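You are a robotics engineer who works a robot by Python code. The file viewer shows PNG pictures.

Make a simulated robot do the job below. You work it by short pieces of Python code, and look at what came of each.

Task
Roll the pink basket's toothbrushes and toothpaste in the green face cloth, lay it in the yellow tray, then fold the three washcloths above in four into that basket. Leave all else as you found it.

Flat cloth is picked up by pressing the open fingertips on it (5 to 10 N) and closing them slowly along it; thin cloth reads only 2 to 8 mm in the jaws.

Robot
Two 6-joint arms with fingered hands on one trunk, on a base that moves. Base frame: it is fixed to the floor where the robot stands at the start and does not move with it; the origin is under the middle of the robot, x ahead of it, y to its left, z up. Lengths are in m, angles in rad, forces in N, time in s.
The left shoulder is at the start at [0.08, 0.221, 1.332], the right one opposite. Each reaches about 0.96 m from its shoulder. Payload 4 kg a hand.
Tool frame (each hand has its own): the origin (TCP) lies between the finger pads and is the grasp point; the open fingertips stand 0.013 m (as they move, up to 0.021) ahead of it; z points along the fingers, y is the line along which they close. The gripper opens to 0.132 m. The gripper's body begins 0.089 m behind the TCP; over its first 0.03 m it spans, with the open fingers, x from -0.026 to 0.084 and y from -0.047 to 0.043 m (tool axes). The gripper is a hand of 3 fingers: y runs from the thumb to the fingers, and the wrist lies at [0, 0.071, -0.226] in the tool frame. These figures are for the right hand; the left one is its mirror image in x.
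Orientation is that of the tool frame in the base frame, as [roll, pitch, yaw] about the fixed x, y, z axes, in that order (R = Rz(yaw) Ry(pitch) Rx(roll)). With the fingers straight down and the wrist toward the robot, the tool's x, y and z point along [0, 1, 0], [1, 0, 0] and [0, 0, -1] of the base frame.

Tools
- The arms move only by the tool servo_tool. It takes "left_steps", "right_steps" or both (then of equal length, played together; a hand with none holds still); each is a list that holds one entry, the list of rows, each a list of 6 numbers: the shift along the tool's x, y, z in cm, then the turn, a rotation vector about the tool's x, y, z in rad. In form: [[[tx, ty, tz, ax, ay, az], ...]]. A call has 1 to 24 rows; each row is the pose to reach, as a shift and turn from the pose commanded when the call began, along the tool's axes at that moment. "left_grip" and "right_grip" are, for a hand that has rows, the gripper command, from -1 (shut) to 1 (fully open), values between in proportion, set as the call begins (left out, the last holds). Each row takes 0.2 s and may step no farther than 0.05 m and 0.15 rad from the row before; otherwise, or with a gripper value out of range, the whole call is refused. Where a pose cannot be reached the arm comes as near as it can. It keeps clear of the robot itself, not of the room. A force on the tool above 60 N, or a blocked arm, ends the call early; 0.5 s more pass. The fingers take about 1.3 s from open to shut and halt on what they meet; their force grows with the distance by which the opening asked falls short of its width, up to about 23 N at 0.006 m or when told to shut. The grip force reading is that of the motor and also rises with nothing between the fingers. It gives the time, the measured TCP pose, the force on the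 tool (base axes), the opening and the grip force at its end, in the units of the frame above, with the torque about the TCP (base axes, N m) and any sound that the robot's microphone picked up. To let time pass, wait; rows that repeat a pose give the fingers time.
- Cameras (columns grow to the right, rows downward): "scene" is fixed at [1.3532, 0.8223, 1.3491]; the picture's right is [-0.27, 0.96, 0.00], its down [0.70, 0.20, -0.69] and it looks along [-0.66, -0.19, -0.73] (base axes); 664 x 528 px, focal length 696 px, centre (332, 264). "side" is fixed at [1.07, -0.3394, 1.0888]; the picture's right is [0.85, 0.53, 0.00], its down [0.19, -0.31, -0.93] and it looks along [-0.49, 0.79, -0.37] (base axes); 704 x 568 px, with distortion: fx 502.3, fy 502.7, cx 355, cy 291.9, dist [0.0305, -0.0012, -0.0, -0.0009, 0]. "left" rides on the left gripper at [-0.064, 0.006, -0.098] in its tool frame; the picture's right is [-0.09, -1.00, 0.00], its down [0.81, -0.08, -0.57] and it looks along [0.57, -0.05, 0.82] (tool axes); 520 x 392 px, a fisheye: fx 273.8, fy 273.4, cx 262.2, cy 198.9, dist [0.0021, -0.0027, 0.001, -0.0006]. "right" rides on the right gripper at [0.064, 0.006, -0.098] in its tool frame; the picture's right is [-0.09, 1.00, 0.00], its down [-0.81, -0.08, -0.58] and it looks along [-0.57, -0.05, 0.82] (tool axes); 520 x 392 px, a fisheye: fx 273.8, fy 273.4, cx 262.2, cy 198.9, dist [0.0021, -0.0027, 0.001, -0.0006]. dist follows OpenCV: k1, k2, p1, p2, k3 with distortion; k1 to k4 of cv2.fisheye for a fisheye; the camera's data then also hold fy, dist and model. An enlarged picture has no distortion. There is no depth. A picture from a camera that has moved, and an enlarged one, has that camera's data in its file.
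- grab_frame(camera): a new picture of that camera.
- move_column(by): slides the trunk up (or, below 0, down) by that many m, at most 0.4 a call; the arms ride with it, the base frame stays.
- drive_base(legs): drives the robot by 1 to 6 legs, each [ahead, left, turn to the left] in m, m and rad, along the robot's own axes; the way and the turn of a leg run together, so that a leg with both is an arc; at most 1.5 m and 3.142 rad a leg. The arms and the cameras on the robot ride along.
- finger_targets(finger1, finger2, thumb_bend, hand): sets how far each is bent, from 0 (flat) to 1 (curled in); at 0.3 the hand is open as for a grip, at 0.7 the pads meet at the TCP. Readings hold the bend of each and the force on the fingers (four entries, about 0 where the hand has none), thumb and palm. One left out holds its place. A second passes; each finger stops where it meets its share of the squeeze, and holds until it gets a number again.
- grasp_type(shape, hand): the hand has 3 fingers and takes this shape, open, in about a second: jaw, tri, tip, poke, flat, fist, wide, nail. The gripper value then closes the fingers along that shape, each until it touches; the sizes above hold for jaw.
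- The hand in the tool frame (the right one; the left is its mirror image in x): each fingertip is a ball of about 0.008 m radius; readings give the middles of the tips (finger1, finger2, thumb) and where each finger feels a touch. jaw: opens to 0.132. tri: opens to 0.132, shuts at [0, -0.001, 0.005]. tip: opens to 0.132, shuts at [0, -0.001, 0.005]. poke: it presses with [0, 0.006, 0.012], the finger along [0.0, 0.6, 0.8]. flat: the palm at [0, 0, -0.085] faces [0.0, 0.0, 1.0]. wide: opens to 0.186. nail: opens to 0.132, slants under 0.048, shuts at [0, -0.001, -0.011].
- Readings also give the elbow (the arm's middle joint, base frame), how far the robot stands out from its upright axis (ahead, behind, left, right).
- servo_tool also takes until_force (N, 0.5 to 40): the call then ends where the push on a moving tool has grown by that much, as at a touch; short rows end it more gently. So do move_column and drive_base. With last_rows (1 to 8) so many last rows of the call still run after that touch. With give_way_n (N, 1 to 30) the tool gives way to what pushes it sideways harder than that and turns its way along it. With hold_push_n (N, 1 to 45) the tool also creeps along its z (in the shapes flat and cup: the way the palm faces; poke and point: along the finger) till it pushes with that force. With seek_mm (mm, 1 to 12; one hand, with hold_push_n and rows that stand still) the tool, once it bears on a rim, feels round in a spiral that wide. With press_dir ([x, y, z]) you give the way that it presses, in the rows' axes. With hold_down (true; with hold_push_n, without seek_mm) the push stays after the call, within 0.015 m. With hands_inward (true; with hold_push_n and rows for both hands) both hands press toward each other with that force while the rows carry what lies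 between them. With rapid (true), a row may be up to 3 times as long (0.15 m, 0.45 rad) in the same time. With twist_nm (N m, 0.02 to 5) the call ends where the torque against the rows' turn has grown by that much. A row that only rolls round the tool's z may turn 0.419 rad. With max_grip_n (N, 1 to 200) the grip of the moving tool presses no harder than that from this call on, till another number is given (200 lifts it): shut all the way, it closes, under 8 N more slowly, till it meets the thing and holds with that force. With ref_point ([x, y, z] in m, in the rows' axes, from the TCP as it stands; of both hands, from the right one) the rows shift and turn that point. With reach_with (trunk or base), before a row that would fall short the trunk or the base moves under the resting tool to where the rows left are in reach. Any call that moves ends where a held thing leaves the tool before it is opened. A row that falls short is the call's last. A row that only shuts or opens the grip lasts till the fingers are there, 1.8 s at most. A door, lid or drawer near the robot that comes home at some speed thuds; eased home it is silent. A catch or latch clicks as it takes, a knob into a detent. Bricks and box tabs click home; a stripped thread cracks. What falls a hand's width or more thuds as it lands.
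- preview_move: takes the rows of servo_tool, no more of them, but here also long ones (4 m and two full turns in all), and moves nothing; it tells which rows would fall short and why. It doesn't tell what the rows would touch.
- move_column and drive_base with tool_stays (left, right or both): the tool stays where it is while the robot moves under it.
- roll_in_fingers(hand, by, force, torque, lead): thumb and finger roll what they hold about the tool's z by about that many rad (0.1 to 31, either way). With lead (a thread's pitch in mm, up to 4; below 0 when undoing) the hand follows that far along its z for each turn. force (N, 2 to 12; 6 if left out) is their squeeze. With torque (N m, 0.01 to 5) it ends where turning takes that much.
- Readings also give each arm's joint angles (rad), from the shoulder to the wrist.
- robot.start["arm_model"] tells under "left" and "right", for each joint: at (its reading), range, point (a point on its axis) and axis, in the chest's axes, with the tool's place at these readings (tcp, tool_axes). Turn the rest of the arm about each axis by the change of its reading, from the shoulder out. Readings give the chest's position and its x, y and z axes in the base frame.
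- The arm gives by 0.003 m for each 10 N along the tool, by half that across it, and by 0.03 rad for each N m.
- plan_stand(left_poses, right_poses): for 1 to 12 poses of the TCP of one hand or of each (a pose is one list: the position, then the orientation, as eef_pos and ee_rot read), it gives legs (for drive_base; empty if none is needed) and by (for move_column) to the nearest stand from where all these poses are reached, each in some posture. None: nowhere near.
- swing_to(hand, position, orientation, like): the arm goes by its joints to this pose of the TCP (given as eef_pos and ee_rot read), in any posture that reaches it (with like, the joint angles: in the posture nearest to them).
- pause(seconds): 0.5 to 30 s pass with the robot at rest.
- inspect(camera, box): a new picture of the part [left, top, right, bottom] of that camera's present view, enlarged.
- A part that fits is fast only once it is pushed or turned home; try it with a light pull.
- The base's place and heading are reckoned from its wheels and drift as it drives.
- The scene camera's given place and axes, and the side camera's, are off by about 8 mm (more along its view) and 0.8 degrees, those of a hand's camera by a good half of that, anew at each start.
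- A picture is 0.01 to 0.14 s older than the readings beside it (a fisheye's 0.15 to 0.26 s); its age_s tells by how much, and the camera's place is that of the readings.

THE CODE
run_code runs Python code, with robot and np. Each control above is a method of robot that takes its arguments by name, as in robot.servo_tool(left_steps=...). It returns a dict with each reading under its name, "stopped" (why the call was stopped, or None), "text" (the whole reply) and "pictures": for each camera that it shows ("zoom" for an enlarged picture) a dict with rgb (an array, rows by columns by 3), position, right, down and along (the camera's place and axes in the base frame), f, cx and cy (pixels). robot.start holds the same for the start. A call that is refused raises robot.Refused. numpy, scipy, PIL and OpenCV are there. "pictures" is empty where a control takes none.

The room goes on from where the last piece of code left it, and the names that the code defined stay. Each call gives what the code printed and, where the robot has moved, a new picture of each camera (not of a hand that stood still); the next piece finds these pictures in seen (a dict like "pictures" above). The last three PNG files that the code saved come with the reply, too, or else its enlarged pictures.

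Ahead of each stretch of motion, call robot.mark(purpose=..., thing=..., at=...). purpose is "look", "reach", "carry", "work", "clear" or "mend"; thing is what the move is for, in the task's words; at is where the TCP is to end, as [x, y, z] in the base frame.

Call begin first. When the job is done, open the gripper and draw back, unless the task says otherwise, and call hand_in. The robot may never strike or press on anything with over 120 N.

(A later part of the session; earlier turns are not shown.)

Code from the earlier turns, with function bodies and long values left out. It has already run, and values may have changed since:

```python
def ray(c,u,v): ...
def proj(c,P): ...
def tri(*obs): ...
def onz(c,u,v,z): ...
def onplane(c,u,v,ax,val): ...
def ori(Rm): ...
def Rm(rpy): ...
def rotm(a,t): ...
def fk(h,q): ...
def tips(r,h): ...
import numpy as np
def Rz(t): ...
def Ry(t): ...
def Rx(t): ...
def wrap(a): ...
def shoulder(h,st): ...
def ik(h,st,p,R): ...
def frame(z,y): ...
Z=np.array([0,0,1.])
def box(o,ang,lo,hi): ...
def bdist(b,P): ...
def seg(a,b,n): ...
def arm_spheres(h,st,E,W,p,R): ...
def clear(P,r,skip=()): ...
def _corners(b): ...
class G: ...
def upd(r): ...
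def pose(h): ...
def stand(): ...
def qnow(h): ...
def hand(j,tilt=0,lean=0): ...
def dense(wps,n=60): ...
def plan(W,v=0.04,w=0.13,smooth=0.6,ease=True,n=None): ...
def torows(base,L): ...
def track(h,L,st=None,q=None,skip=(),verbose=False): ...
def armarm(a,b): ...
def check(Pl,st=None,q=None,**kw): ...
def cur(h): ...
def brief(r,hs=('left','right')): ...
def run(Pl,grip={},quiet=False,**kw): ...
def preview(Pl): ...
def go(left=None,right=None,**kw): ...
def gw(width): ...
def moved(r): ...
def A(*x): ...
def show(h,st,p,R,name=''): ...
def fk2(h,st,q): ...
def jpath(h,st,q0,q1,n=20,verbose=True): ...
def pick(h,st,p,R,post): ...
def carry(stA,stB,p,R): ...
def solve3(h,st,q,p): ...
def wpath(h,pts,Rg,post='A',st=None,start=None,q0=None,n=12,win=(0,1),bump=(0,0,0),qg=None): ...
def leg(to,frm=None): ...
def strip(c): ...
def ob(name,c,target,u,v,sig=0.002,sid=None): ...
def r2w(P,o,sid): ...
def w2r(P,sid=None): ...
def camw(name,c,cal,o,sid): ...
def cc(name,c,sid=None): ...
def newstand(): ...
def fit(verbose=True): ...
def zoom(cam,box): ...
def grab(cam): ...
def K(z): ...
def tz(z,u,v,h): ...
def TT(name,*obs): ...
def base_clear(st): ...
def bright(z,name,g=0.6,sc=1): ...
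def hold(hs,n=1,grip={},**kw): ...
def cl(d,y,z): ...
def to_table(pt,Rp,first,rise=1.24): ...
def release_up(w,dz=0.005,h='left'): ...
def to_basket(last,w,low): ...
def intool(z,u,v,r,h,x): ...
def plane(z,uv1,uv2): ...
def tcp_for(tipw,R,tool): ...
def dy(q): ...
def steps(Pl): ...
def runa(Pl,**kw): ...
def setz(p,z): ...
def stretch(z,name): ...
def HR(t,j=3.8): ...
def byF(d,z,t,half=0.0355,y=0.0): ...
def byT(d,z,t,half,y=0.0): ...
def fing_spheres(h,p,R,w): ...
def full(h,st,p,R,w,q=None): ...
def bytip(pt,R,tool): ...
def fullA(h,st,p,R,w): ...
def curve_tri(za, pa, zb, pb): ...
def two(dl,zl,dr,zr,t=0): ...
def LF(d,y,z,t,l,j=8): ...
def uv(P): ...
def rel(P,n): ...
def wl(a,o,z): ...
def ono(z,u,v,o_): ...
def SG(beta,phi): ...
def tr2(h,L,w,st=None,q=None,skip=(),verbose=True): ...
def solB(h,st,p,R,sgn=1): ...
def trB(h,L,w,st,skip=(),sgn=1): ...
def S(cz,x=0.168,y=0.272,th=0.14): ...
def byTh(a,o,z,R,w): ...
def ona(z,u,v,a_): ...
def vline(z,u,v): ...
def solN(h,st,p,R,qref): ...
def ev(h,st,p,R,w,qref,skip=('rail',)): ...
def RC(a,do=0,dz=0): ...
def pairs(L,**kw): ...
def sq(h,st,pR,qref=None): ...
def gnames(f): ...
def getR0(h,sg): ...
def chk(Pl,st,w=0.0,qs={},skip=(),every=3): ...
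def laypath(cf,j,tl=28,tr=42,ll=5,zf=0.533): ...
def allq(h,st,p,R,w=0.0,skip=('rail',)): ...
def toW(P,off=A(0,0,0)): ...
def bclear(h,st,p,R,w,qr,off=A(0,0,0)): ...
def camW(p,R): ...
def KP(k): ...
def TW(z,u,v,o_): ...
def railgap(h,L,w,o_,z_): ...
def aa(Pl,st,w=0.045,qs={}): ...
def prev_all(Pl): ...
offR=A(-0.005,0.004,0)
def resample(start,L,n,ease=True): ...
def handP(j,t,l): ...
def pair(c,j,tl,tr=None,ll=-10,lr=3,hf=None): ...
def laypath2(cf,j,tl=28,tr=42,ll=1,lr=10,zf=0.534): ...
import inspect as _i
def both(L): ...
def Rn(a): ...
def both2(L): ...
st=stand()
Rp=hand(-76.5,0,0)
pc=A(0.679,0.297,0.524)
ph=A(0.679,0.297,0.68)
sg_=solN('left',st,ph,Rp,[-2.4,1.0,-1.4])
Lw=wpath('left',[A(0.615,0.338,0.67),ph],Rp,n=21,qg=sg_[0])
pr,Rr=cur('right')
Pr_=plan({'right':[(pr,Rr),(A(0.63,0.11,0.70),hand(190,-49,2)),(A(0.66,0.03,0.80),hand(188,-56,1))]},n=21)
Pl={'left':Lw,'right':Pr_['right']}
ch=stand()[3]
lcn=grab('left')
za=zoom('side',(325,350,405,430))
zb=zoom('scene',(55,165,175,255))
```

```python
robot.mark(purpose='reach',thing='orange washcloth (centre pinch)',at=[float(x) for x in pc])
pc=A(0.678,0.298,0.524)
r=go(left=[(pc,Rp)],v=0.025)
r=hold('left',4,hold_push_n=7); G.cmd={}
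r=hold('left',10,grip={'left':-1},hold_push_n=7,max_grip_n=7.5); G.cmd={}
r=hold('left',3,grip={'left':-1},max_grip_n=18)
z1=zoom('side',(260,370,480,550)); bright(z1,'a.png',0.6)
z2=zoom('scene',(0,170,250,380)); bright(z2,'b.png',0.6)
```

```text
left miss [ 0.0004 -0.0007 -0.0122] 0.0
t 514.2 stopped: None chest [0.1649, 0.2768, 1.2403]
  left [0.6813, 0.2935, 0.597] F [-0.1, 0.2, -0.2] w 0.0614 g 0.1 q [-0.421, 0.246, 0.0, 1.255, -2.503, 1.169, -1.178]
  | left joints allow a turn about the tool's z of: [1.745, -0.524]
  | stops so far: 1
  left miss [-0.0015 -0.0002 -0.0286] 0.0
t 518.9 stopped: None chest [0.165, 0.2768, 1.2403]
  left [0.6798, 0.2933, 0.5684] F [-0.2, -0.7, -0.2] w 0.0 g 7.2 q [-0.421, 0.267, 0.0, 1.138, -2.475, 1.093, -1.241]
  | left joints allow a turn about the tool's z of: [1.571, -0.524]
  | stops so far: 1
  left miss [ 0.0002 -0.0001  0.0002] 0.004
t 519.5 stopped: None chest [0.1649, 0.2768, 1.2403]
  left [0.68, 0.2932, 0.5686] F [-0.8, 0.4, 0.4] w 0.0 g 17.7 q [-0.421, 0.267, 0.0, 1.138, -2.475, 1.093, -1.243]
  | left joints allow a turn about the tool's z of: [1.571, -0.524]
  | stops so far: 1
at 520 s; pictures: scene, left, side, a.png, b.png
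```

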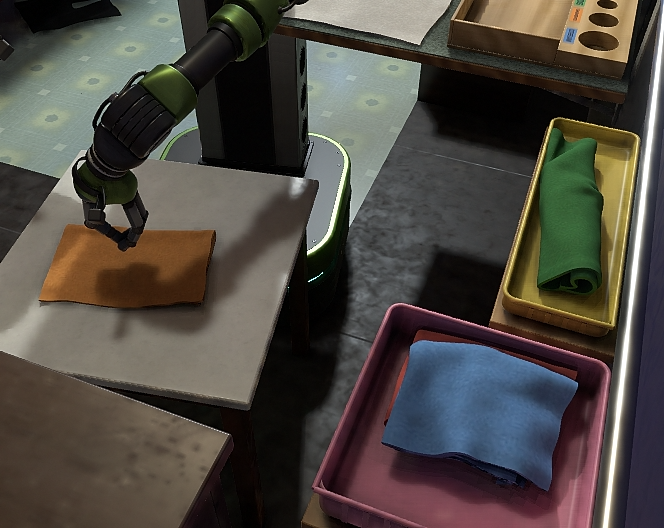

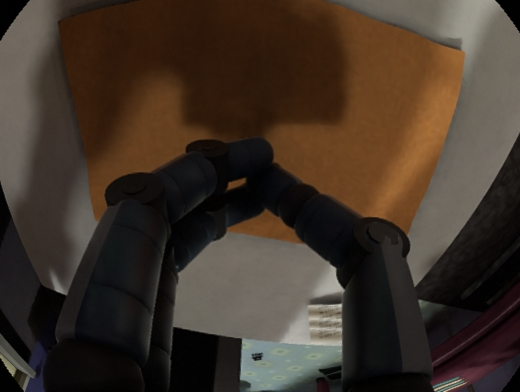

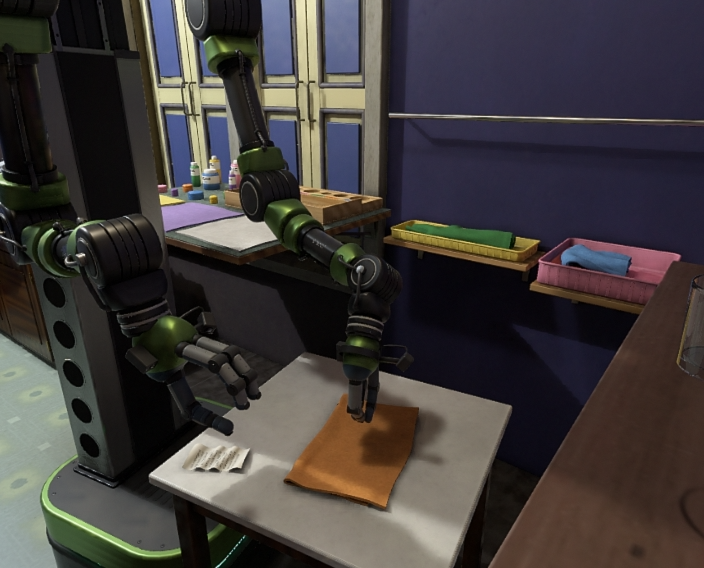

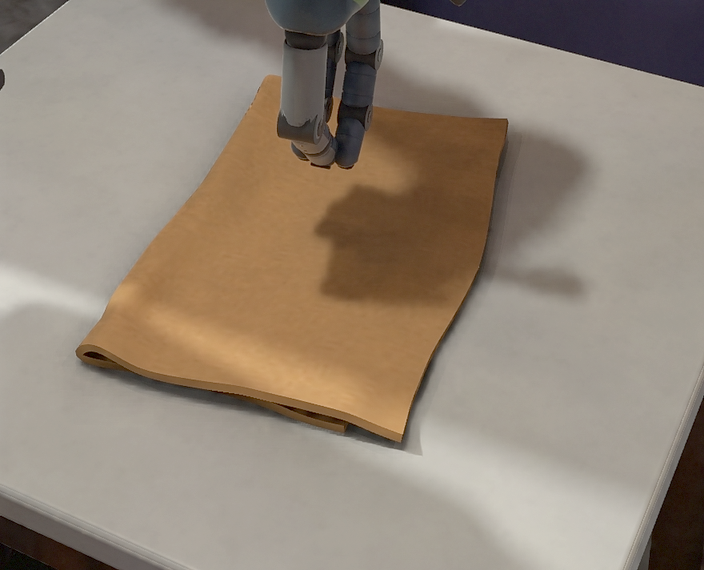

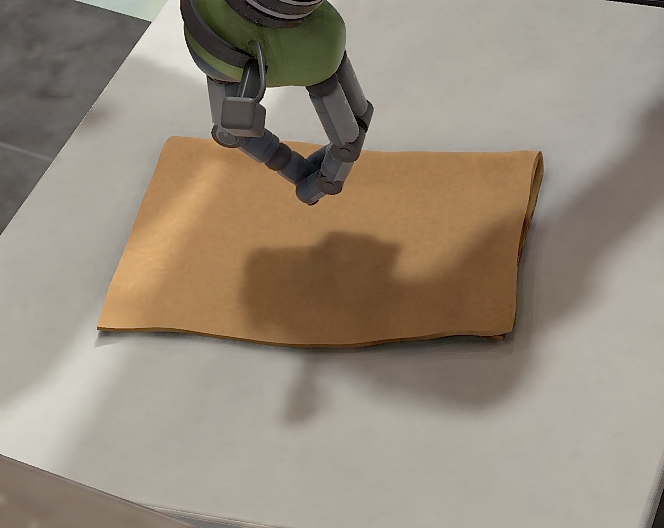

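```python
G.cmd={}
p0,R0_=cur('left')
Pd={'left':[(p0+(pc-p0)*f,Rp) for f in (0.05,0.15,0.32,0.55,0.78,0.93,1.0)]}
robot.mark(purpose='mend',thing='orange washcloth (reopen the fingers and go down to its centre)',at=[float(x) for x in pc])
r=run(Pd,grip={'left':gw(0.062)},max_grip_n=200)
pl_=pose('left') if False else None
zt=r['left_eef_pos'][2] if 'left_eef_pos' in r else None
print(zt,[k for k in r.keys()][:40])
```

```text
left miss [ 0.0006  0.001  -0.0001] 0.003
t 521.3 stopped: None chest [0.165, 0.2768, 1.2403]
  left [0.6786, 0.299, 0.5239] F [0.6, 0.1, -0.4] w 0.0613 g 0.1 q [-0.412, 0.309, 0.0, 0.939, -2.414, 0.979, -1.367]
  | left joints allow a turn about the tool's z of: [0.873, -0.698]
  | stops so far: 1
0.5239 ['stopped', 'text', 'time_s', 'left_eef_pos', 'left_ee_rot', 'left_ft_force', 'left_ft_torque', 'left_width', 'left_grip_force', 'left_shape', 'left_bend', 'left_finger forces', 'left_fingertips', 'left_joint angles', 'left_elbow', 'right_eef_pos', 'right_ee_rot', 'right_ft_force', 'right_ft_torque', 'right_width', 'right_grip_force', 'right_shape', 'right_bend', 'right_finger forces', 'right_fingertips', 'right_joint angles', 'right_elbow', "left joints allow a turn about the tool's z of", 'trunk travel left (down, up)', 'robot x, y, heading', 'stands out', 'chest position', 'chest axes', 'stops so far', 'pictures']
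at 521 s; pictures: scene, left, side
```

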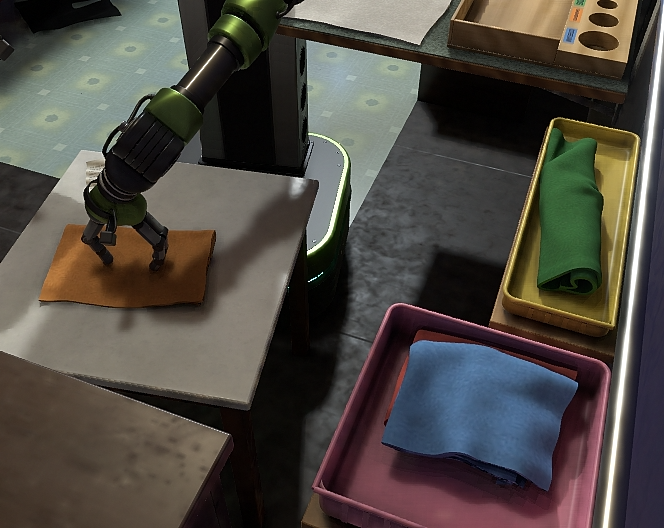

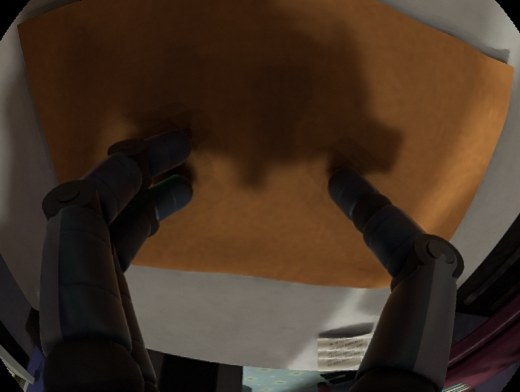

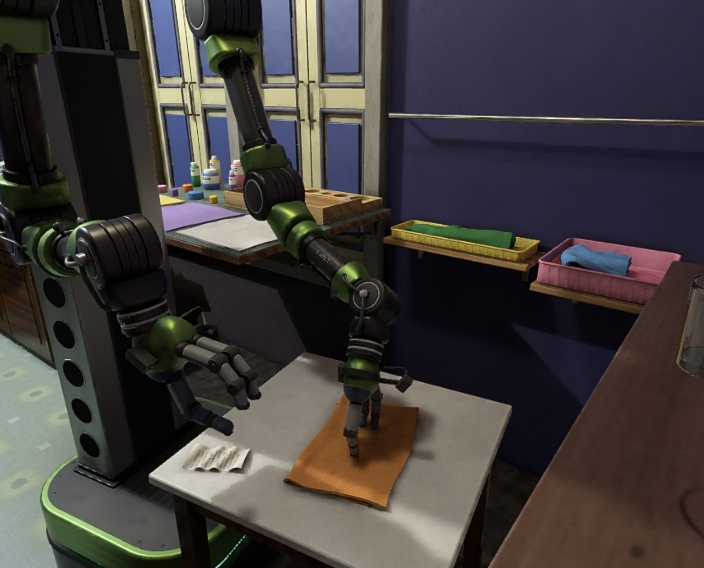

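```python
robot.mark(purpose='reach',thing='orange washcloth (centre pinch)',at=[float(x) for x in pc])
r=hold('left',4,hold_push_n=7); G.cmd={}
if r['left_ft_force'][2]>3:
    r=hold('left',10,grip={'left':-1},hold_push_n=7,max_grip_n=7.5); G.cmd={}
    r=hold('left',3,grip={'left':-1},max_grip_n=18)
z1=zoom('side',(260,370,480,550)); bright(z1,'a.png',0.6)
z2=zoom('scene',(0,170,250,380)); bright(z2,'b.png',0.6)
```

```text
left miss [ 0.0009  0.     -0.0042] 0.004
t 522.3 stopped: None chest [0.1643, 0.2768, 1.2404]
  left [0.6789, 0.298, 0.5198] F [-1.4, 0.0, 6.7] w 0.0614 g 0.1 q [-0.412, 0.321, 0.0, 0.908, -2.405, 0.963, -1.382]
  | left joints allow a turn about the tool's z of: [0.873, -0.698]
  | stops so far: 1
  left miss [ 0.001   0.0023 -0.0001] 0.001
t 524.9 stopped: None chest [0.1645, 0.2779, 1.2398]
  left [0.6799, 0.3003, 0.5197] F [-1.4, 2.1, 8.2] w 0.012 g 0.0 q [-0.412, 0.323, 0.0, 0.904, -2.405, 0.962, -1.384]
  | left joints allow a turn about the tool's z of: [0.698, -0.698]
  | stops so far: 1
  left miss [-0.0001  0.     -0.0004] 0.002
t 525.7 stopped: None chest [0.1647, 0.278, 1.2397]
  left [0.6798, 0.3003, 0.5193] F [0.3, 1.1, 6.5] w 0.0114 g 18.0 q [-0.412, 0.323, 0.0, 0.904, -2.405, 0.962, -1.386]
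  | left joints allow a turn about the tool's z of: [0.698, -0.698]
  | stops so far: 1
at 526 s; pictures: scene, left, side, a.png, b.png
```

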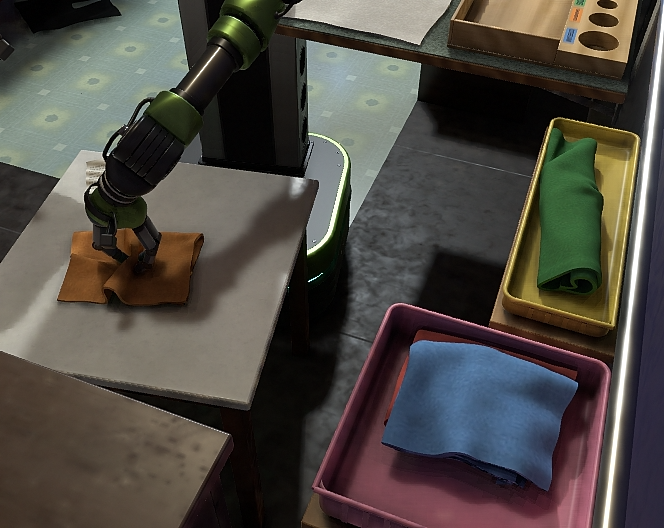

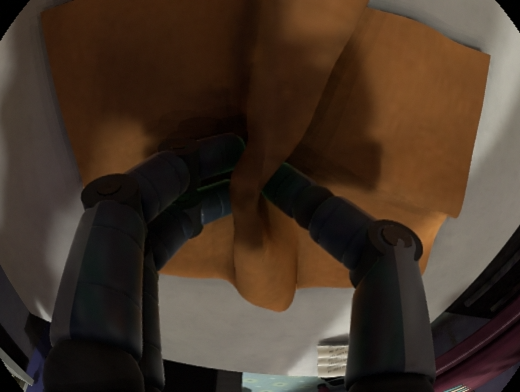

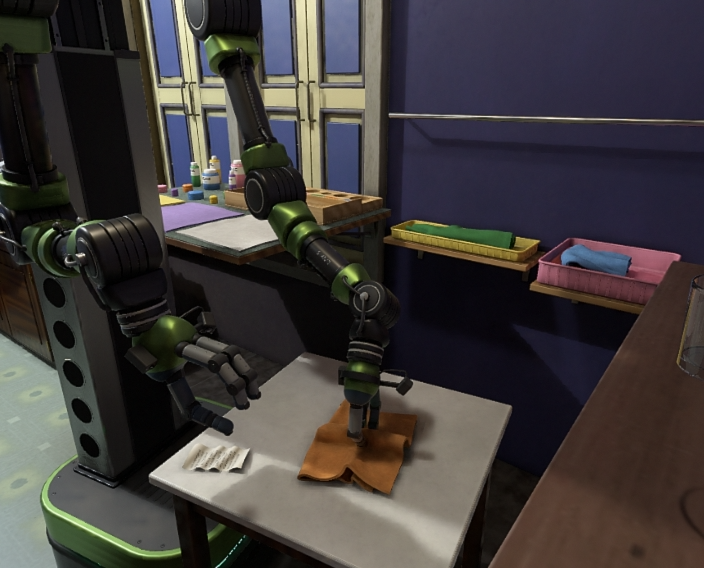

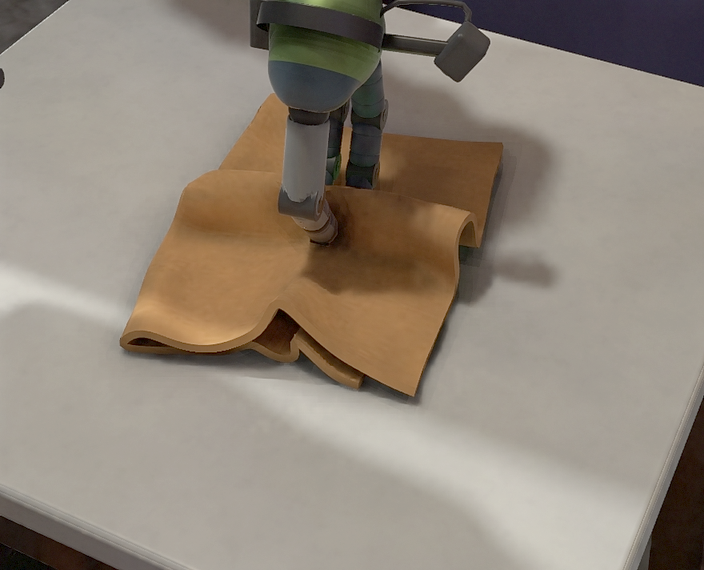

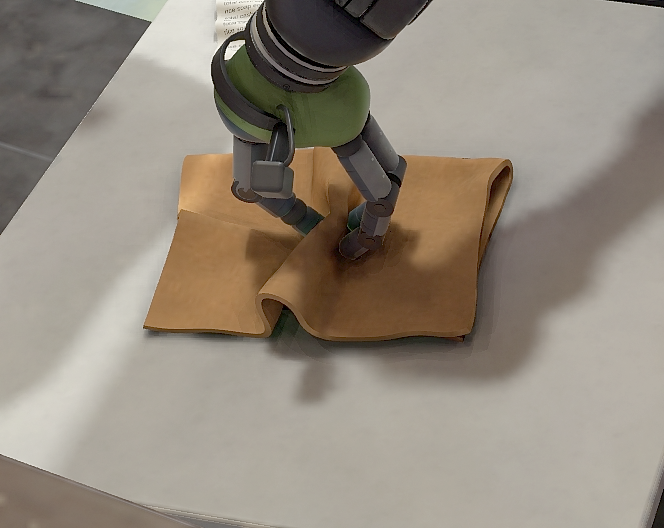

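```python
G.cmd={}
st=stand(); p0,Rc=cur('left')
pre=KP((0.13,0.31,0.925,-8,42)); dz=st[3]-1.11
P1=go(left=[(p0+Z*0.15,Rp)],v=0.021,ease=False)
print(len(P1['left']))
n2=24-len(P1['left'])
P2=plan({'left':[(p0+Z*0.15,Rp),(A(0.745,0.38,0.84),hand(-58,12,0)),(A(0.86,0.56,1.0),hand(-30,30,0)),(pre[0]+Z*dz,pre[1])]},n=n2)
Pl={'left':P1['left']+P2['left']}
print(steps(Pl)); chk(Pl,st,w=0.012,skip=('table',))
for i,(p,R) in enumerate(Pl['left']): print(i,np.round(p,3))
print(prev_all(Pl))
```

```text
8
[np.float64(0.042874121384286215), 0.11722699126636228]
left 24 rows; unreachable [] margin 0.32 jump 0.09 reach 0.664 arm 0.048 desk@6 fing 0.205 rail@23 q [0.3, 0.69, 0.0, 1.61, -2.48, 1.0, -0.48]
0 [0.68  0.3   0.538]
1 [0.68  0.3   0.557]
2 [0.68  0.3   0.576]
3 [0.68  0.3   0.594]
4 [0.68  0.3   0.613]
5 [0.68  0.3   0.632]
6 [0.68  0.3   0.651]
7 [0.68  0.3   0.669]
8 [0.687 0.309 0.688]
9 [0.701 0.326 0.724]
10 [0.715 0.343 0.761]
11 [0.729 0.36  0.798]
12 [0.744 0.379 0.833]
13 [0.761 0.405 0.862]
14 [0.779 0.434 0.888]
15 [0.798 0.462 0.913]
16 [0.816 0.491 0.939]
17 [0.835 0.52  0.965]
18 [0.853 0.55  0.989]
19 [0.871 0.583 1.009]
20 [0.888 0.619 1.024]
21 [0.906 0.655 1.039]
22 [0.919 0.682 1.05 ]
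23 [0.925 0.695 1.055]
every row is in reach
True
at 526 s; pictures: scene, side
```

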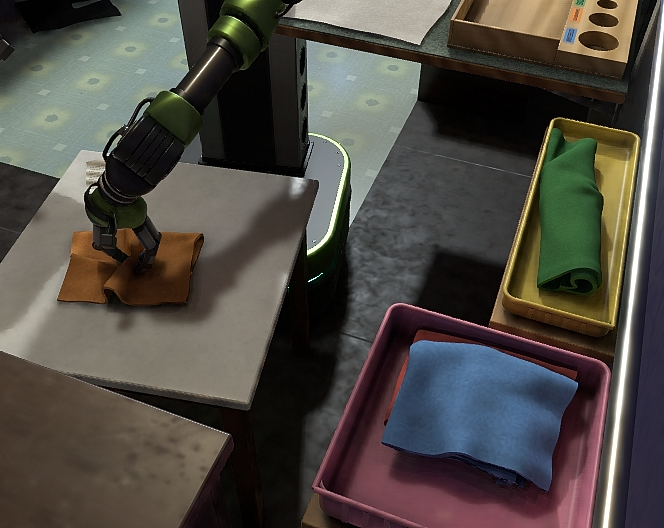

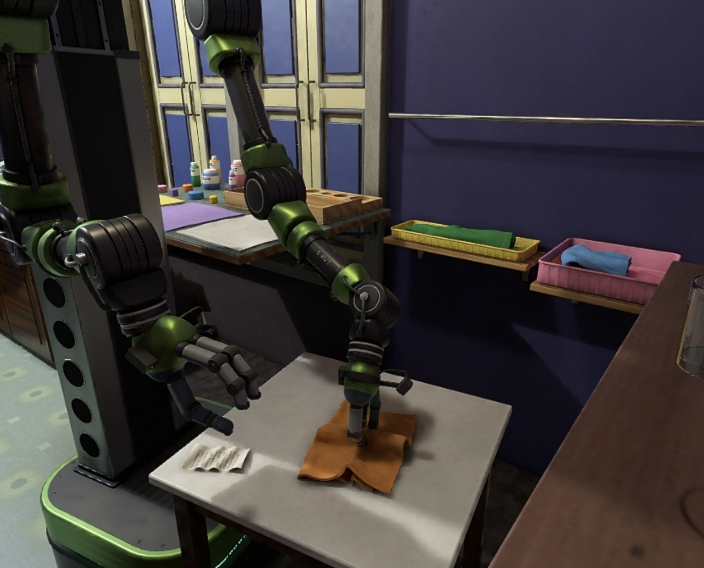

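```python
robot.mark(purpose='carry',thing='orange washcloth (folded in four) to the pink basket',at=[float(x) for x in pre[0]])
r=run(Pl)
if r['stopped'] is None and r['left_width']>0.004:
    moved(robot.move_column(by=float(1.11-stand()[3]))); G.cmd={}
z1=zoom('side',(480,130,704,330)); bright(z1,'a.png',0.6)
z2=zoom('scene',(200,200,640,528)); bright(z2,'b.png',0.6)
```

```text
left miss [ 0.0024 -0.0043 -0.0028] 0.01
t 532.3 stopped: None chest [0.1656, 0.2792, 1.2399]
  left [0.9276, 0.6908, 1.0519] F [0.2, 0.0, -0.4] w 0.0089 g 17.7 q [0.29, 0.691, 0.0, 1.604, -2.484, 1.0, -0.485]
  | left joints allow a turn about the tool's z of: [1.92, -0.349]
  | stops so far: 1
t 534.5 stopped: None chest [0.1647, 0.2784, 1.1094]
  left [0.9289, 0.6914, 0.9222] F [0.0, -0.3, -0.4] w 0.0089 g 18.3 q [0.29, 0.693, 0.0, 1.604, -2.484, 1.002, -0.485]
  right [0.6614, 0.0294, 0.6005] F [-0.1, 0.2, 0.3] w 0.0447 g 0.0 q [0.337, -0.339, 0.0, 2.14, 0.086, -1.532, -0.368]
  | stops so far: 1
[0.1617, 0.2803, 0.11]
at 535 s; pictures: scene, right, left, side, a.png, b.png
```

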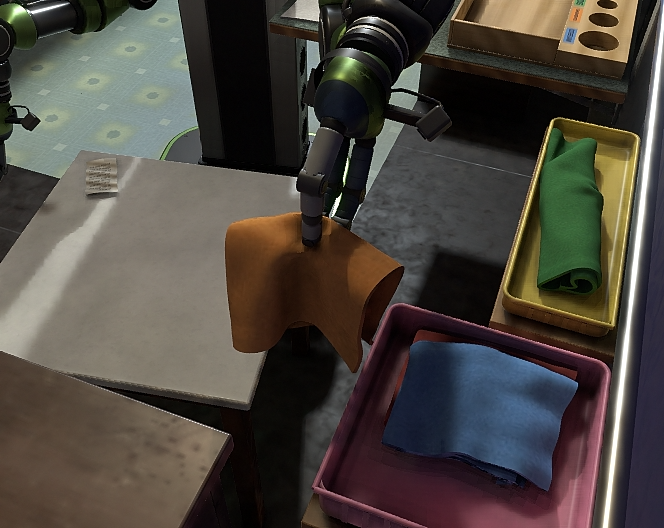

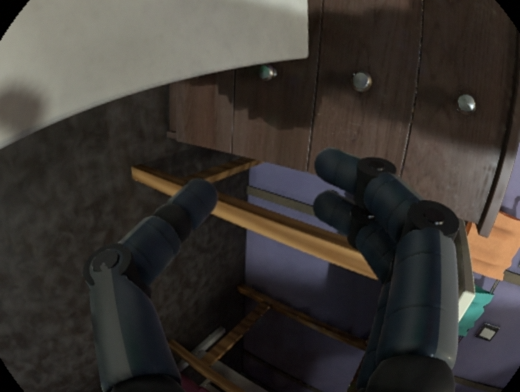

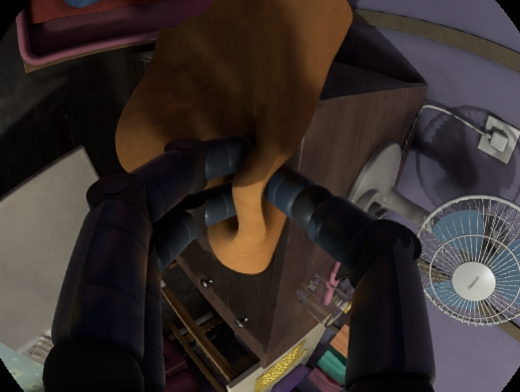

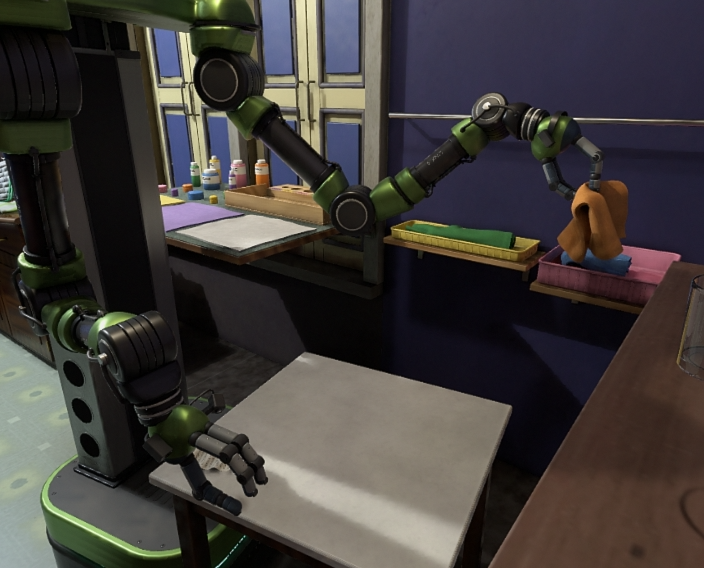

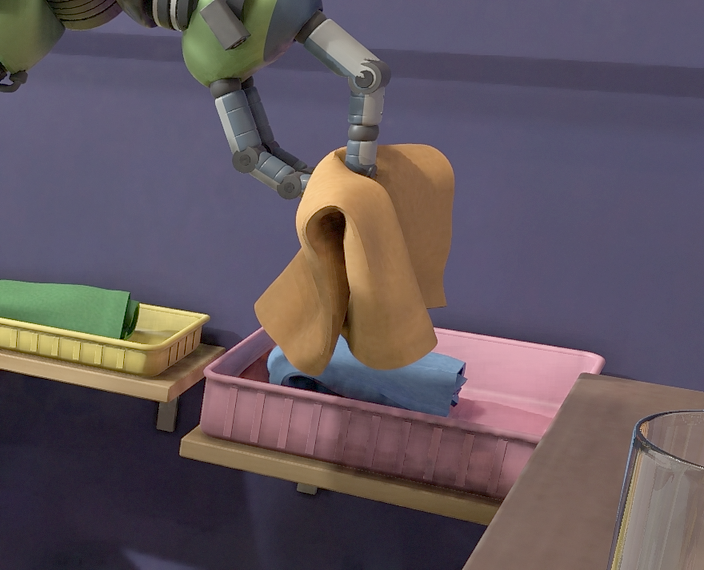

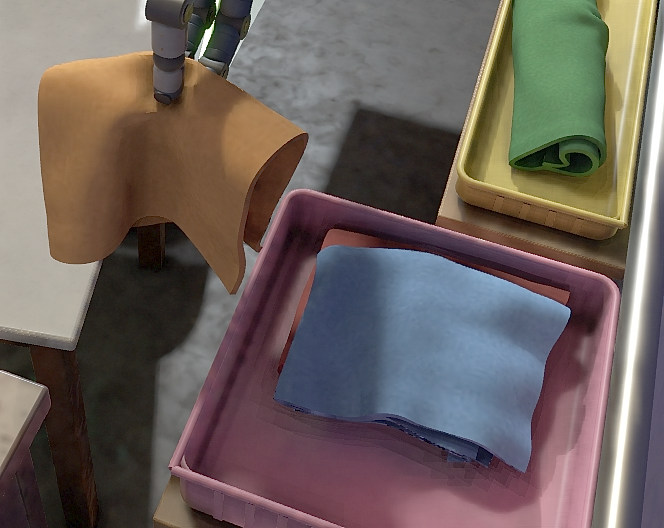

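```python
z1=zoom('side',(545,165,665,285)); bright(z1,'a.png',0.55)
z2=zoom('scene',(215,200,425,385)); bright(z2,'b.png',0.5)
z3=zoom('scene',(360,320,610,520)); bright(z3,'c.png',0.55)
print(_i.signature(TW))
```

```text
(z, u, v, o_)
at 535 s; pictures: a.png, b.png, c.png
```

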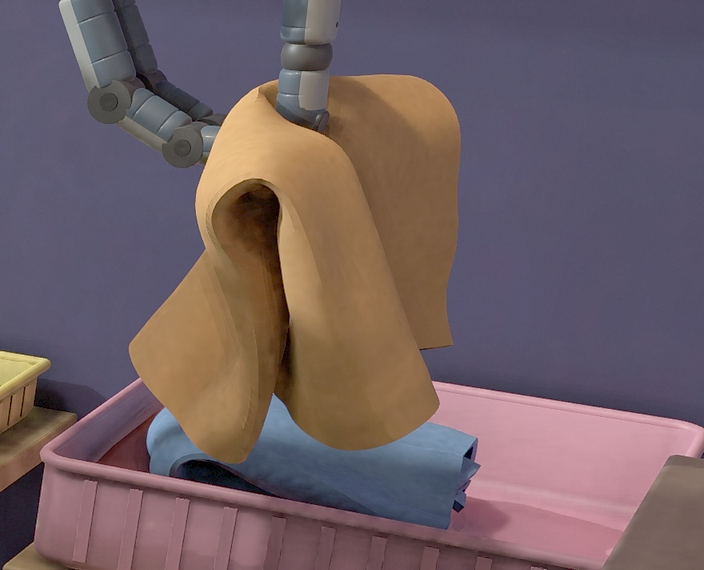

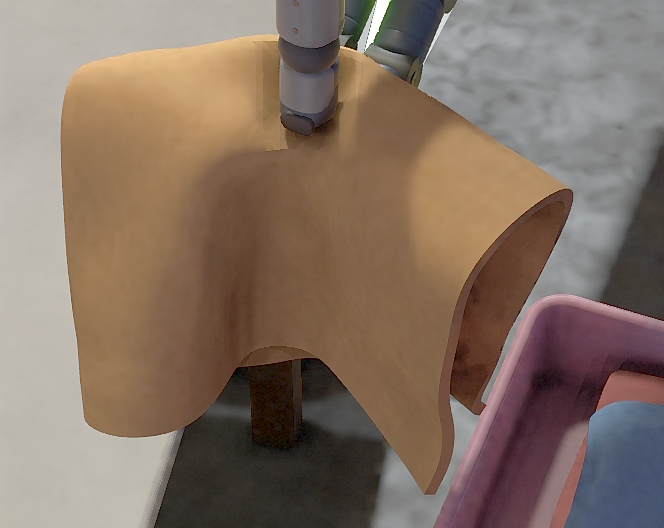

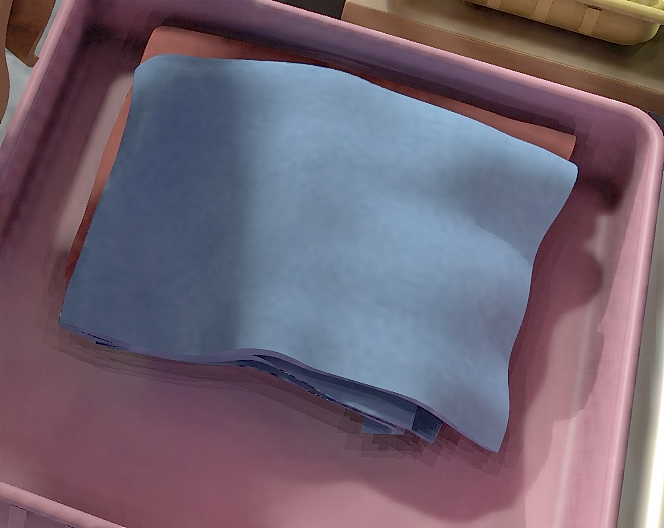

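```python
def W_(P): 
    u=uv(P); return np.round([u[0],u[1],P[2]],3)
for nm,a_,b_ in [('R wall corner',(452,345),(430,493)),('L wall corner?',(130,347),(483,410)),('R apex',(438,408),(86,425)),('R apex2',(438,408),(205,412)),('R front',(300,430),(86,425)),('ridge wall',(425,80),(570,192)),('ridge front',(255,182),(78,75)),('thumb tip',(322,122),(300,125))]:
    P=TT(nm,(z1,*a_),(z2,*b_)); print('    ',W_(P))
P=TT('blue front hem',(z1,448,478),(z3,62,322)); print(W_(P))
P=TT('blue wall hem',(z1,477,438),(z3,497,450)); print(W_(P))
for uv_ in [(62,322),(260,352),(410,400),(497,450),(432,440)]: print(W_(onz(z3,*uv_,0.742)))
print(W_(cur('left')[0]-offR))
```

```text
R wall corner [1.0023 0.7464 0.8284] 0.0006
     [0.196 0.248 0.828]
L wall corner? [0.9025 0.7484 0.7913] 0.0287
     [0.097 0.256 0.791]
R apex [1.0085 0.6339 0.8309] 0.0001
     [0.213 0.36  0.831]
R apex2 [0.9999 0.6682 0.8265] 0.0083
     [0.202 0.326 0.827]
R front [0.9771 0.6243 0.8096] 0.0144
     [0.183 0.372 0.81 ]
ridge wall [0.968  0.7744 0.9326] 0.0058
     [0.16  0.224 0.933]
ridge front [0.9357 0.611  0.9117] 0.0013
     [0.143 0.389 0.912]
thumb tip [0.9463 0.6885 0.9222] 0.0004
     [0.146 0.311 0.922]
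blue front hem [1.0154 0.782  0.7587] 0.0067
[0.206 0.212 0.759]
blue wall hem [1.0136 0.9388 0.7367] 0.0033
[0.19  0.056 0.737]
[0.207 0.215 0.742]
[0.193 0.145 0.742]
[0.192 0.09  0.742]
[0.199 0.059 0.742]
[0.204 0.08  0.742]
[0.134 0.313 0.922]
at 535 s; pictures: none, as the robot has not moved
```

```python
st=stand()
keys=[(0.178,0.24,0.92,0,48),(0.218,0.185,0.903,7,52),(0.233,0.152,0.878,10,53)]
keys2=[(0.231,0.146,0.852,8,53),(0.195,0.142,0.840,2,47),(0.155,0.14,0.818,-3,37),(0.118,0.14,0.793,-5,28)]
Pl=go(left=[KP(k) for k in keys],v=0.02,smooth=0.35)
Pall=go(left=[KP(k) for k in keys+keys2],v=0.02,smooth=0.35)
print(len(Pl['left']),len(Pall['left']),steps(Pall)); chk(Pall,st,w=0.01)
qr=qnow('left')[4:]
print([bclear('left',st,p,R,0.01,qr,offR) for p,R in Pall['left'][::2]])
print(prev_all(Pall))
```

```text
12 20 [np.float64(0.019085982381594674), 0.08136558783365777]
left 20 rows; unreachable [] margin 0.38 jump 0.21 reach 0.697 arm 0.031 rail@19 fing 0.023 basket@19 q [0.49, 0.9, 0.0, 0.93, -2.32, 0.93, -0.87]
[(0.152, 'F'), (0.146, 'F'), (0.144, 'F'), (0.135, 'F'), (0.128, 'F'), (0.106, 'R'), (0.086, 'R'), (0.097, 'L'), (0.072, 'L'), (0.048, 'L')]
every row is in reach
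True
at 535 s; pictures: scene, side
```

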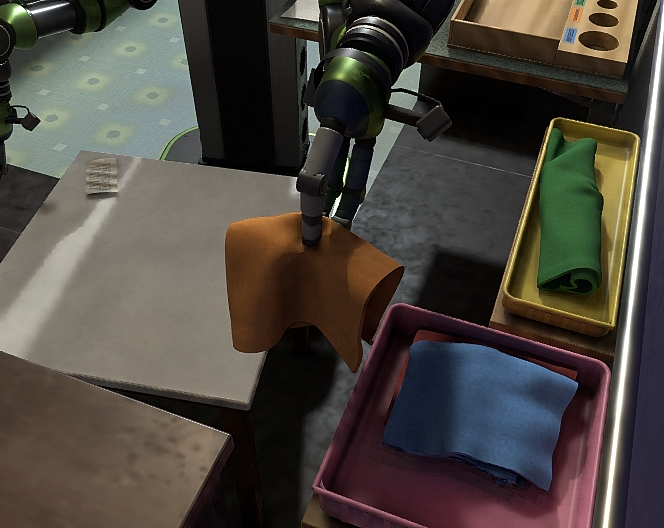

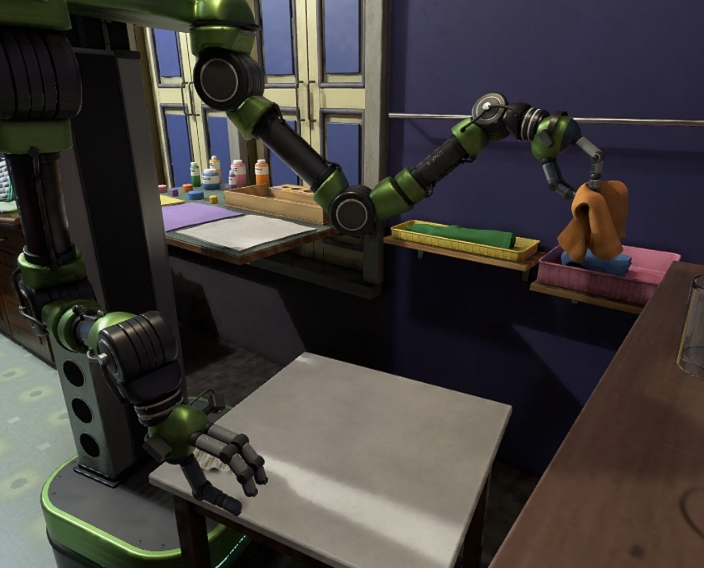

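```python
robot.mark(purpose='carry',thing='orange washcloth (folded in four) into the pink basket',at=[float(x) for x in Pall['left'][-1][0]])
r=run(Pl)
z1=zoom('side',(550,180,700,310)); bright(z1,'a.png',0.55)
z2=zoom('scene',(330,260,630,528)); bright(z2,'b.png',0.55)
```

```text
left miss [-0.0005  0.0003 -0.0015] 0.006
t 538.5 stopped: None chest [0.1652, 0.2787, 1.1094]
  left [1.0422, 0.843, 0.8765] F [0.1, 1.1, 0.1] w 0.0088 g 18.3 q [0.349, 0.962, 0.0, 0.819, -2.063, 0.319, -1.04]
  | left joints allow a turn about the tool's z of: [0.873, 0.0]
  | stops so far: 1
at 539 s; pictures: scene, left, side, a.png, b.png
```

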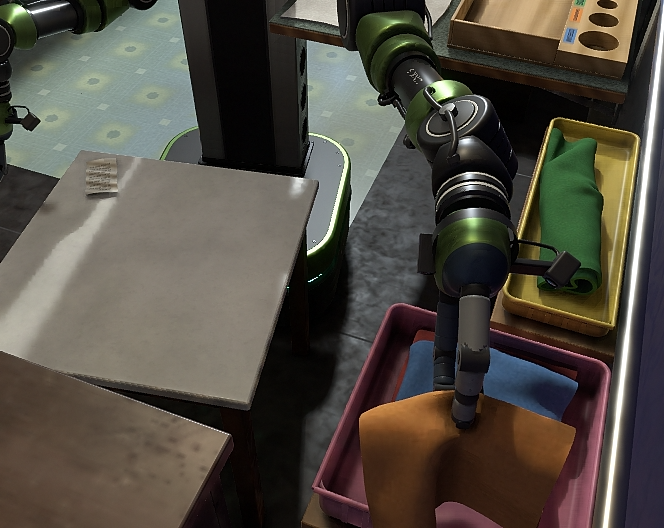

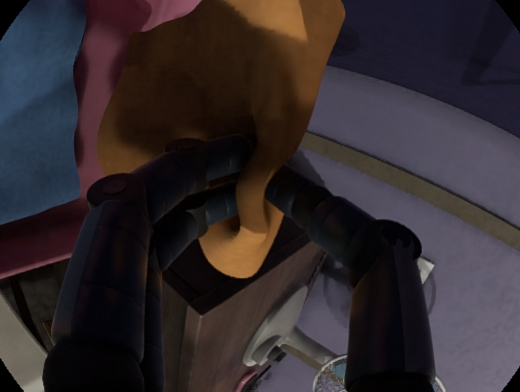

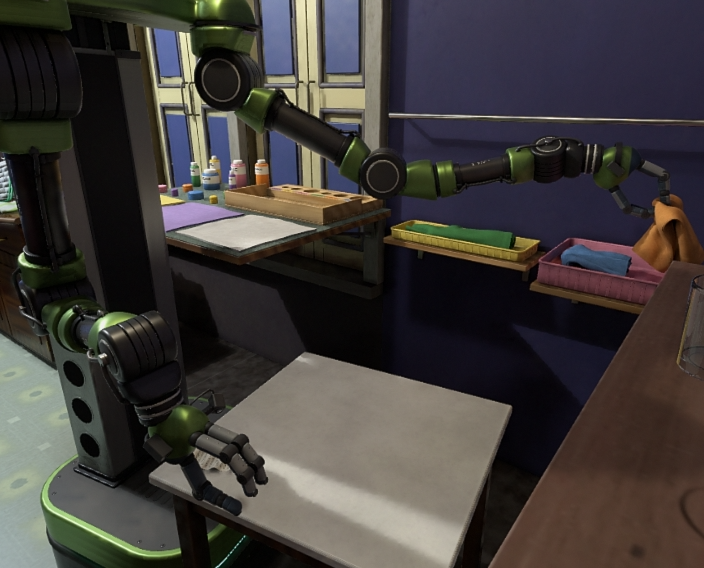

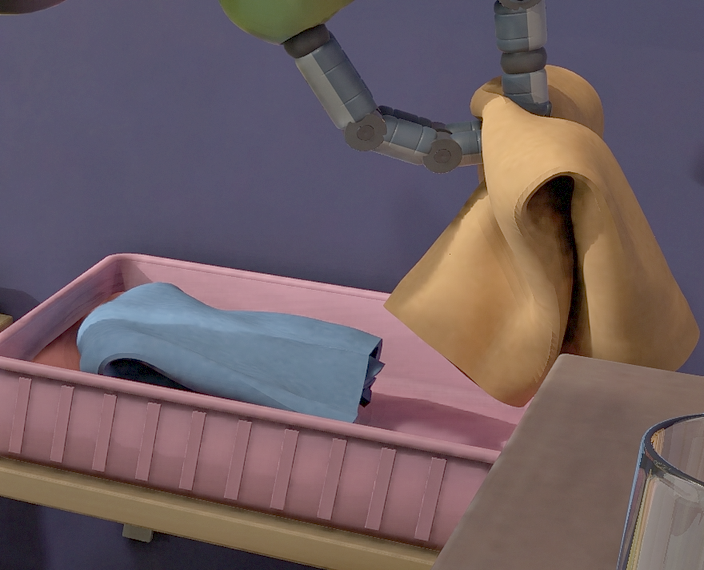

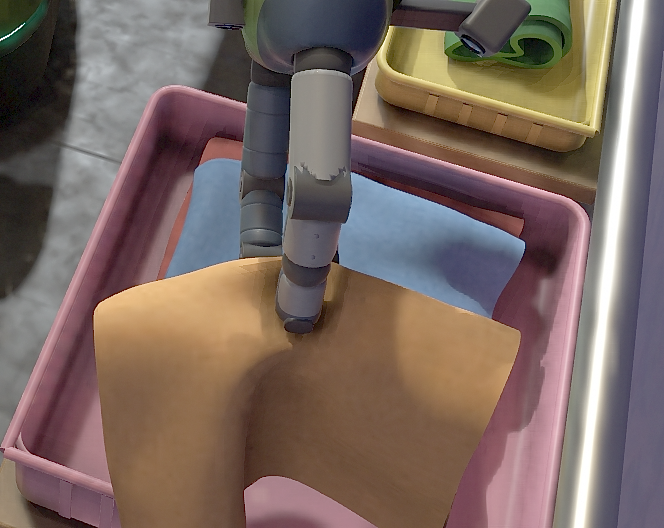

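```python
lcn=grab('left')
zl=zoom('left',(40,0,260,200)); bright(zl,'c.png',0.45)
for o_ in (0.10,0.13,0.16,0.2,0.23):
    print(o_,TW(z1,385,305,o_),TW(z1,520,405,o_),TW(z1,700,335,o_))
for v_ in (110,135,160):
    P=TT('apex',(z1,385,305),(lcn,98,v_)); print(W_(P))
```

```text
0.1 [0.191, 0.1, 0.768] [0.258, 0.1, 0.729] [0.323, 0.1, 0.778]
0.13 [0.195, 0.13, 0.776] [0.261, 0.13, 0.738] [0.324, 0.13, 0.785]
0.16 [0.199, 0.16, 0.784] [0.263, 0.16, 0.747] [0.325, 0.16, 0.793]
0.2 [0.205, 0.2, 0.794] [0.267, 0.2, 0.758] [0.326, 0.2, 0.803]
0.23 [0.209, 0.23, 0.802] [0.269, 0.23, 0.767] [0.327, 0.23, 0.81]
apex [1.0112 0.8559 0.7774] 0.0013
[0.195 0.138 0.777]
apex [1.0111 0.8415 0.7809] 0.0021
[0.196 0.153 0.781]
apex [1.0108 0.827  0.7843] 0.0031
[0.197 0.167 0.784]
at 539 s; pictures: c.png
```

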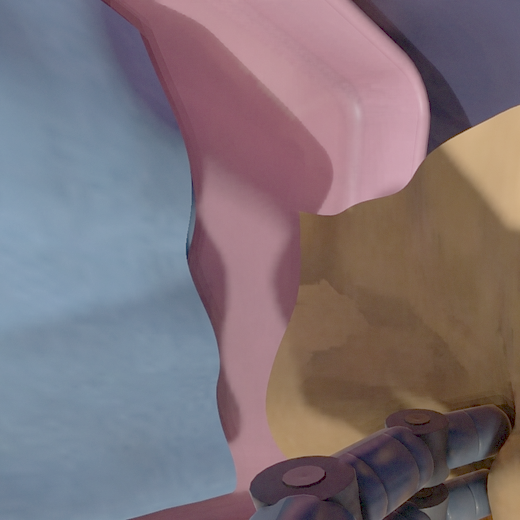

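```python
st=stand()
keys2=[(0.234,0.148,0.852,9,53),(0.231,0.144,0.829,8,53),(0.20,0.141,0.826,3,48),(0.165,0.14,0.813,-2,39),(0.13,0.14,0.789,-5,29)]
Pl=go(left=[KP(k) for k in keys2],v=0.015,smooth=0.3)
print(len(Pl['left']),steps(Pl)); chk(Pl,st,w=0.01,skip=('basket',))
qr=qnow('left')[4:]
print([bclear('left',st,p,R,0.01,qr,offR) for p,R in Pl['left'][::2]])
for p,R in Pl['left']: print(W_(p-offR))
print(prev_all(Pl))
```

```text
13 [np.float64(0.013874073919298076), 0.06668742057492417]
left 13 rows; unreachable [] margin 0.58 jump 0.16 reach 0.705 arm 0.036 rail@12 fing 0.087 trayshelf@12 q [0.48, 0.93, 0.0, 0.86, -2.28, 0.89, -0.92]
[(0.101, 'R'), (0.076, 'R'), (0.07, 'R'), (0.088, 'R'), (0.074, 'L'), (0.056, 'L'), (0.045, 'L')]
[0.233 0.151 0.871]
[0.234 0.149 0.857]
[0.233 0.147 0.844]
[0.23  0.144 0.831]
[0.218 0.143 0.828]
[0.205 0.142 0.826]
[0.192 0.141 0.823]
[0.178 0.14  0.818]
[0.166 0.14  0.813]
[0.154 0.14  0.805]
[0.143 0.14  0.798]
[0.134 0.14  0.792]
[0.13  0.14  0.789]
every row is in reach
True
at 539 s; pictures: scene, side
```

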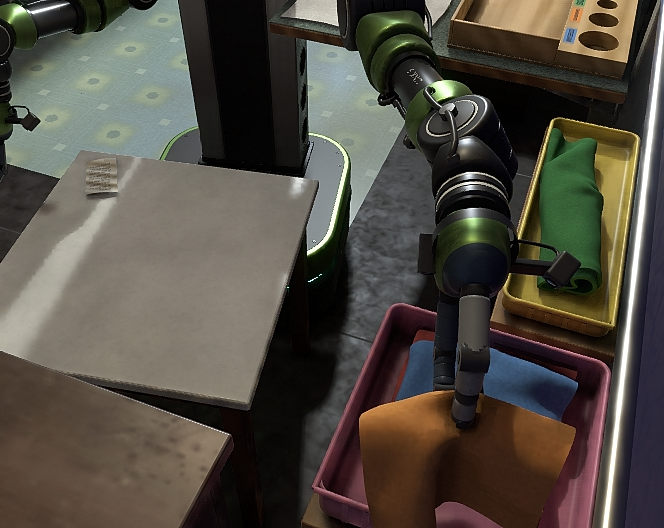

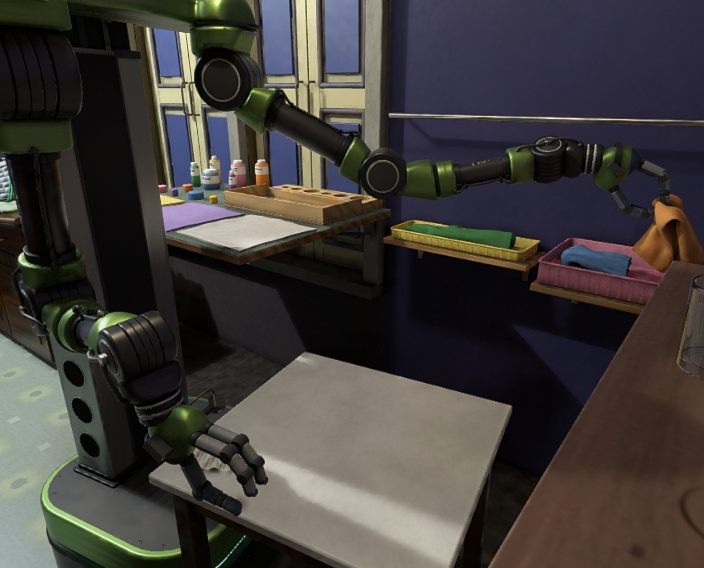

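```python
robot.mark(purpose='carry',thing='orange washcloth (folded in four) into the pink basket',at=[float(x) for x in Pl['left'][-1][0]])
r=run(Pl)
z1=zoom('side',(530,200,690,320)); bright(z1,'a.png',0.55)
z2=zoom('scene',(310,270,630,528)); bright(z2,'b.png',0.55)
```

```text
left miss [-0.0012 -0.0003 -0.0003] 0.009
t 541.7 stopped: None chest [0.1651, 0.2789, 1.1094]
  left [0.94, 0.8641, 0.7887] F [0.1, -0.5, -0.7] w 0.009 g 18.5 q [0.485, 0.923, 0.0, 0.873, -2.288, 0.899, -0.901]
  | left joints allow a turn about the tool's z of: [0.698, -0.524]
  | stops so far: 1
at 542 s; pictures: scene, left, side, a.png, b.png
```

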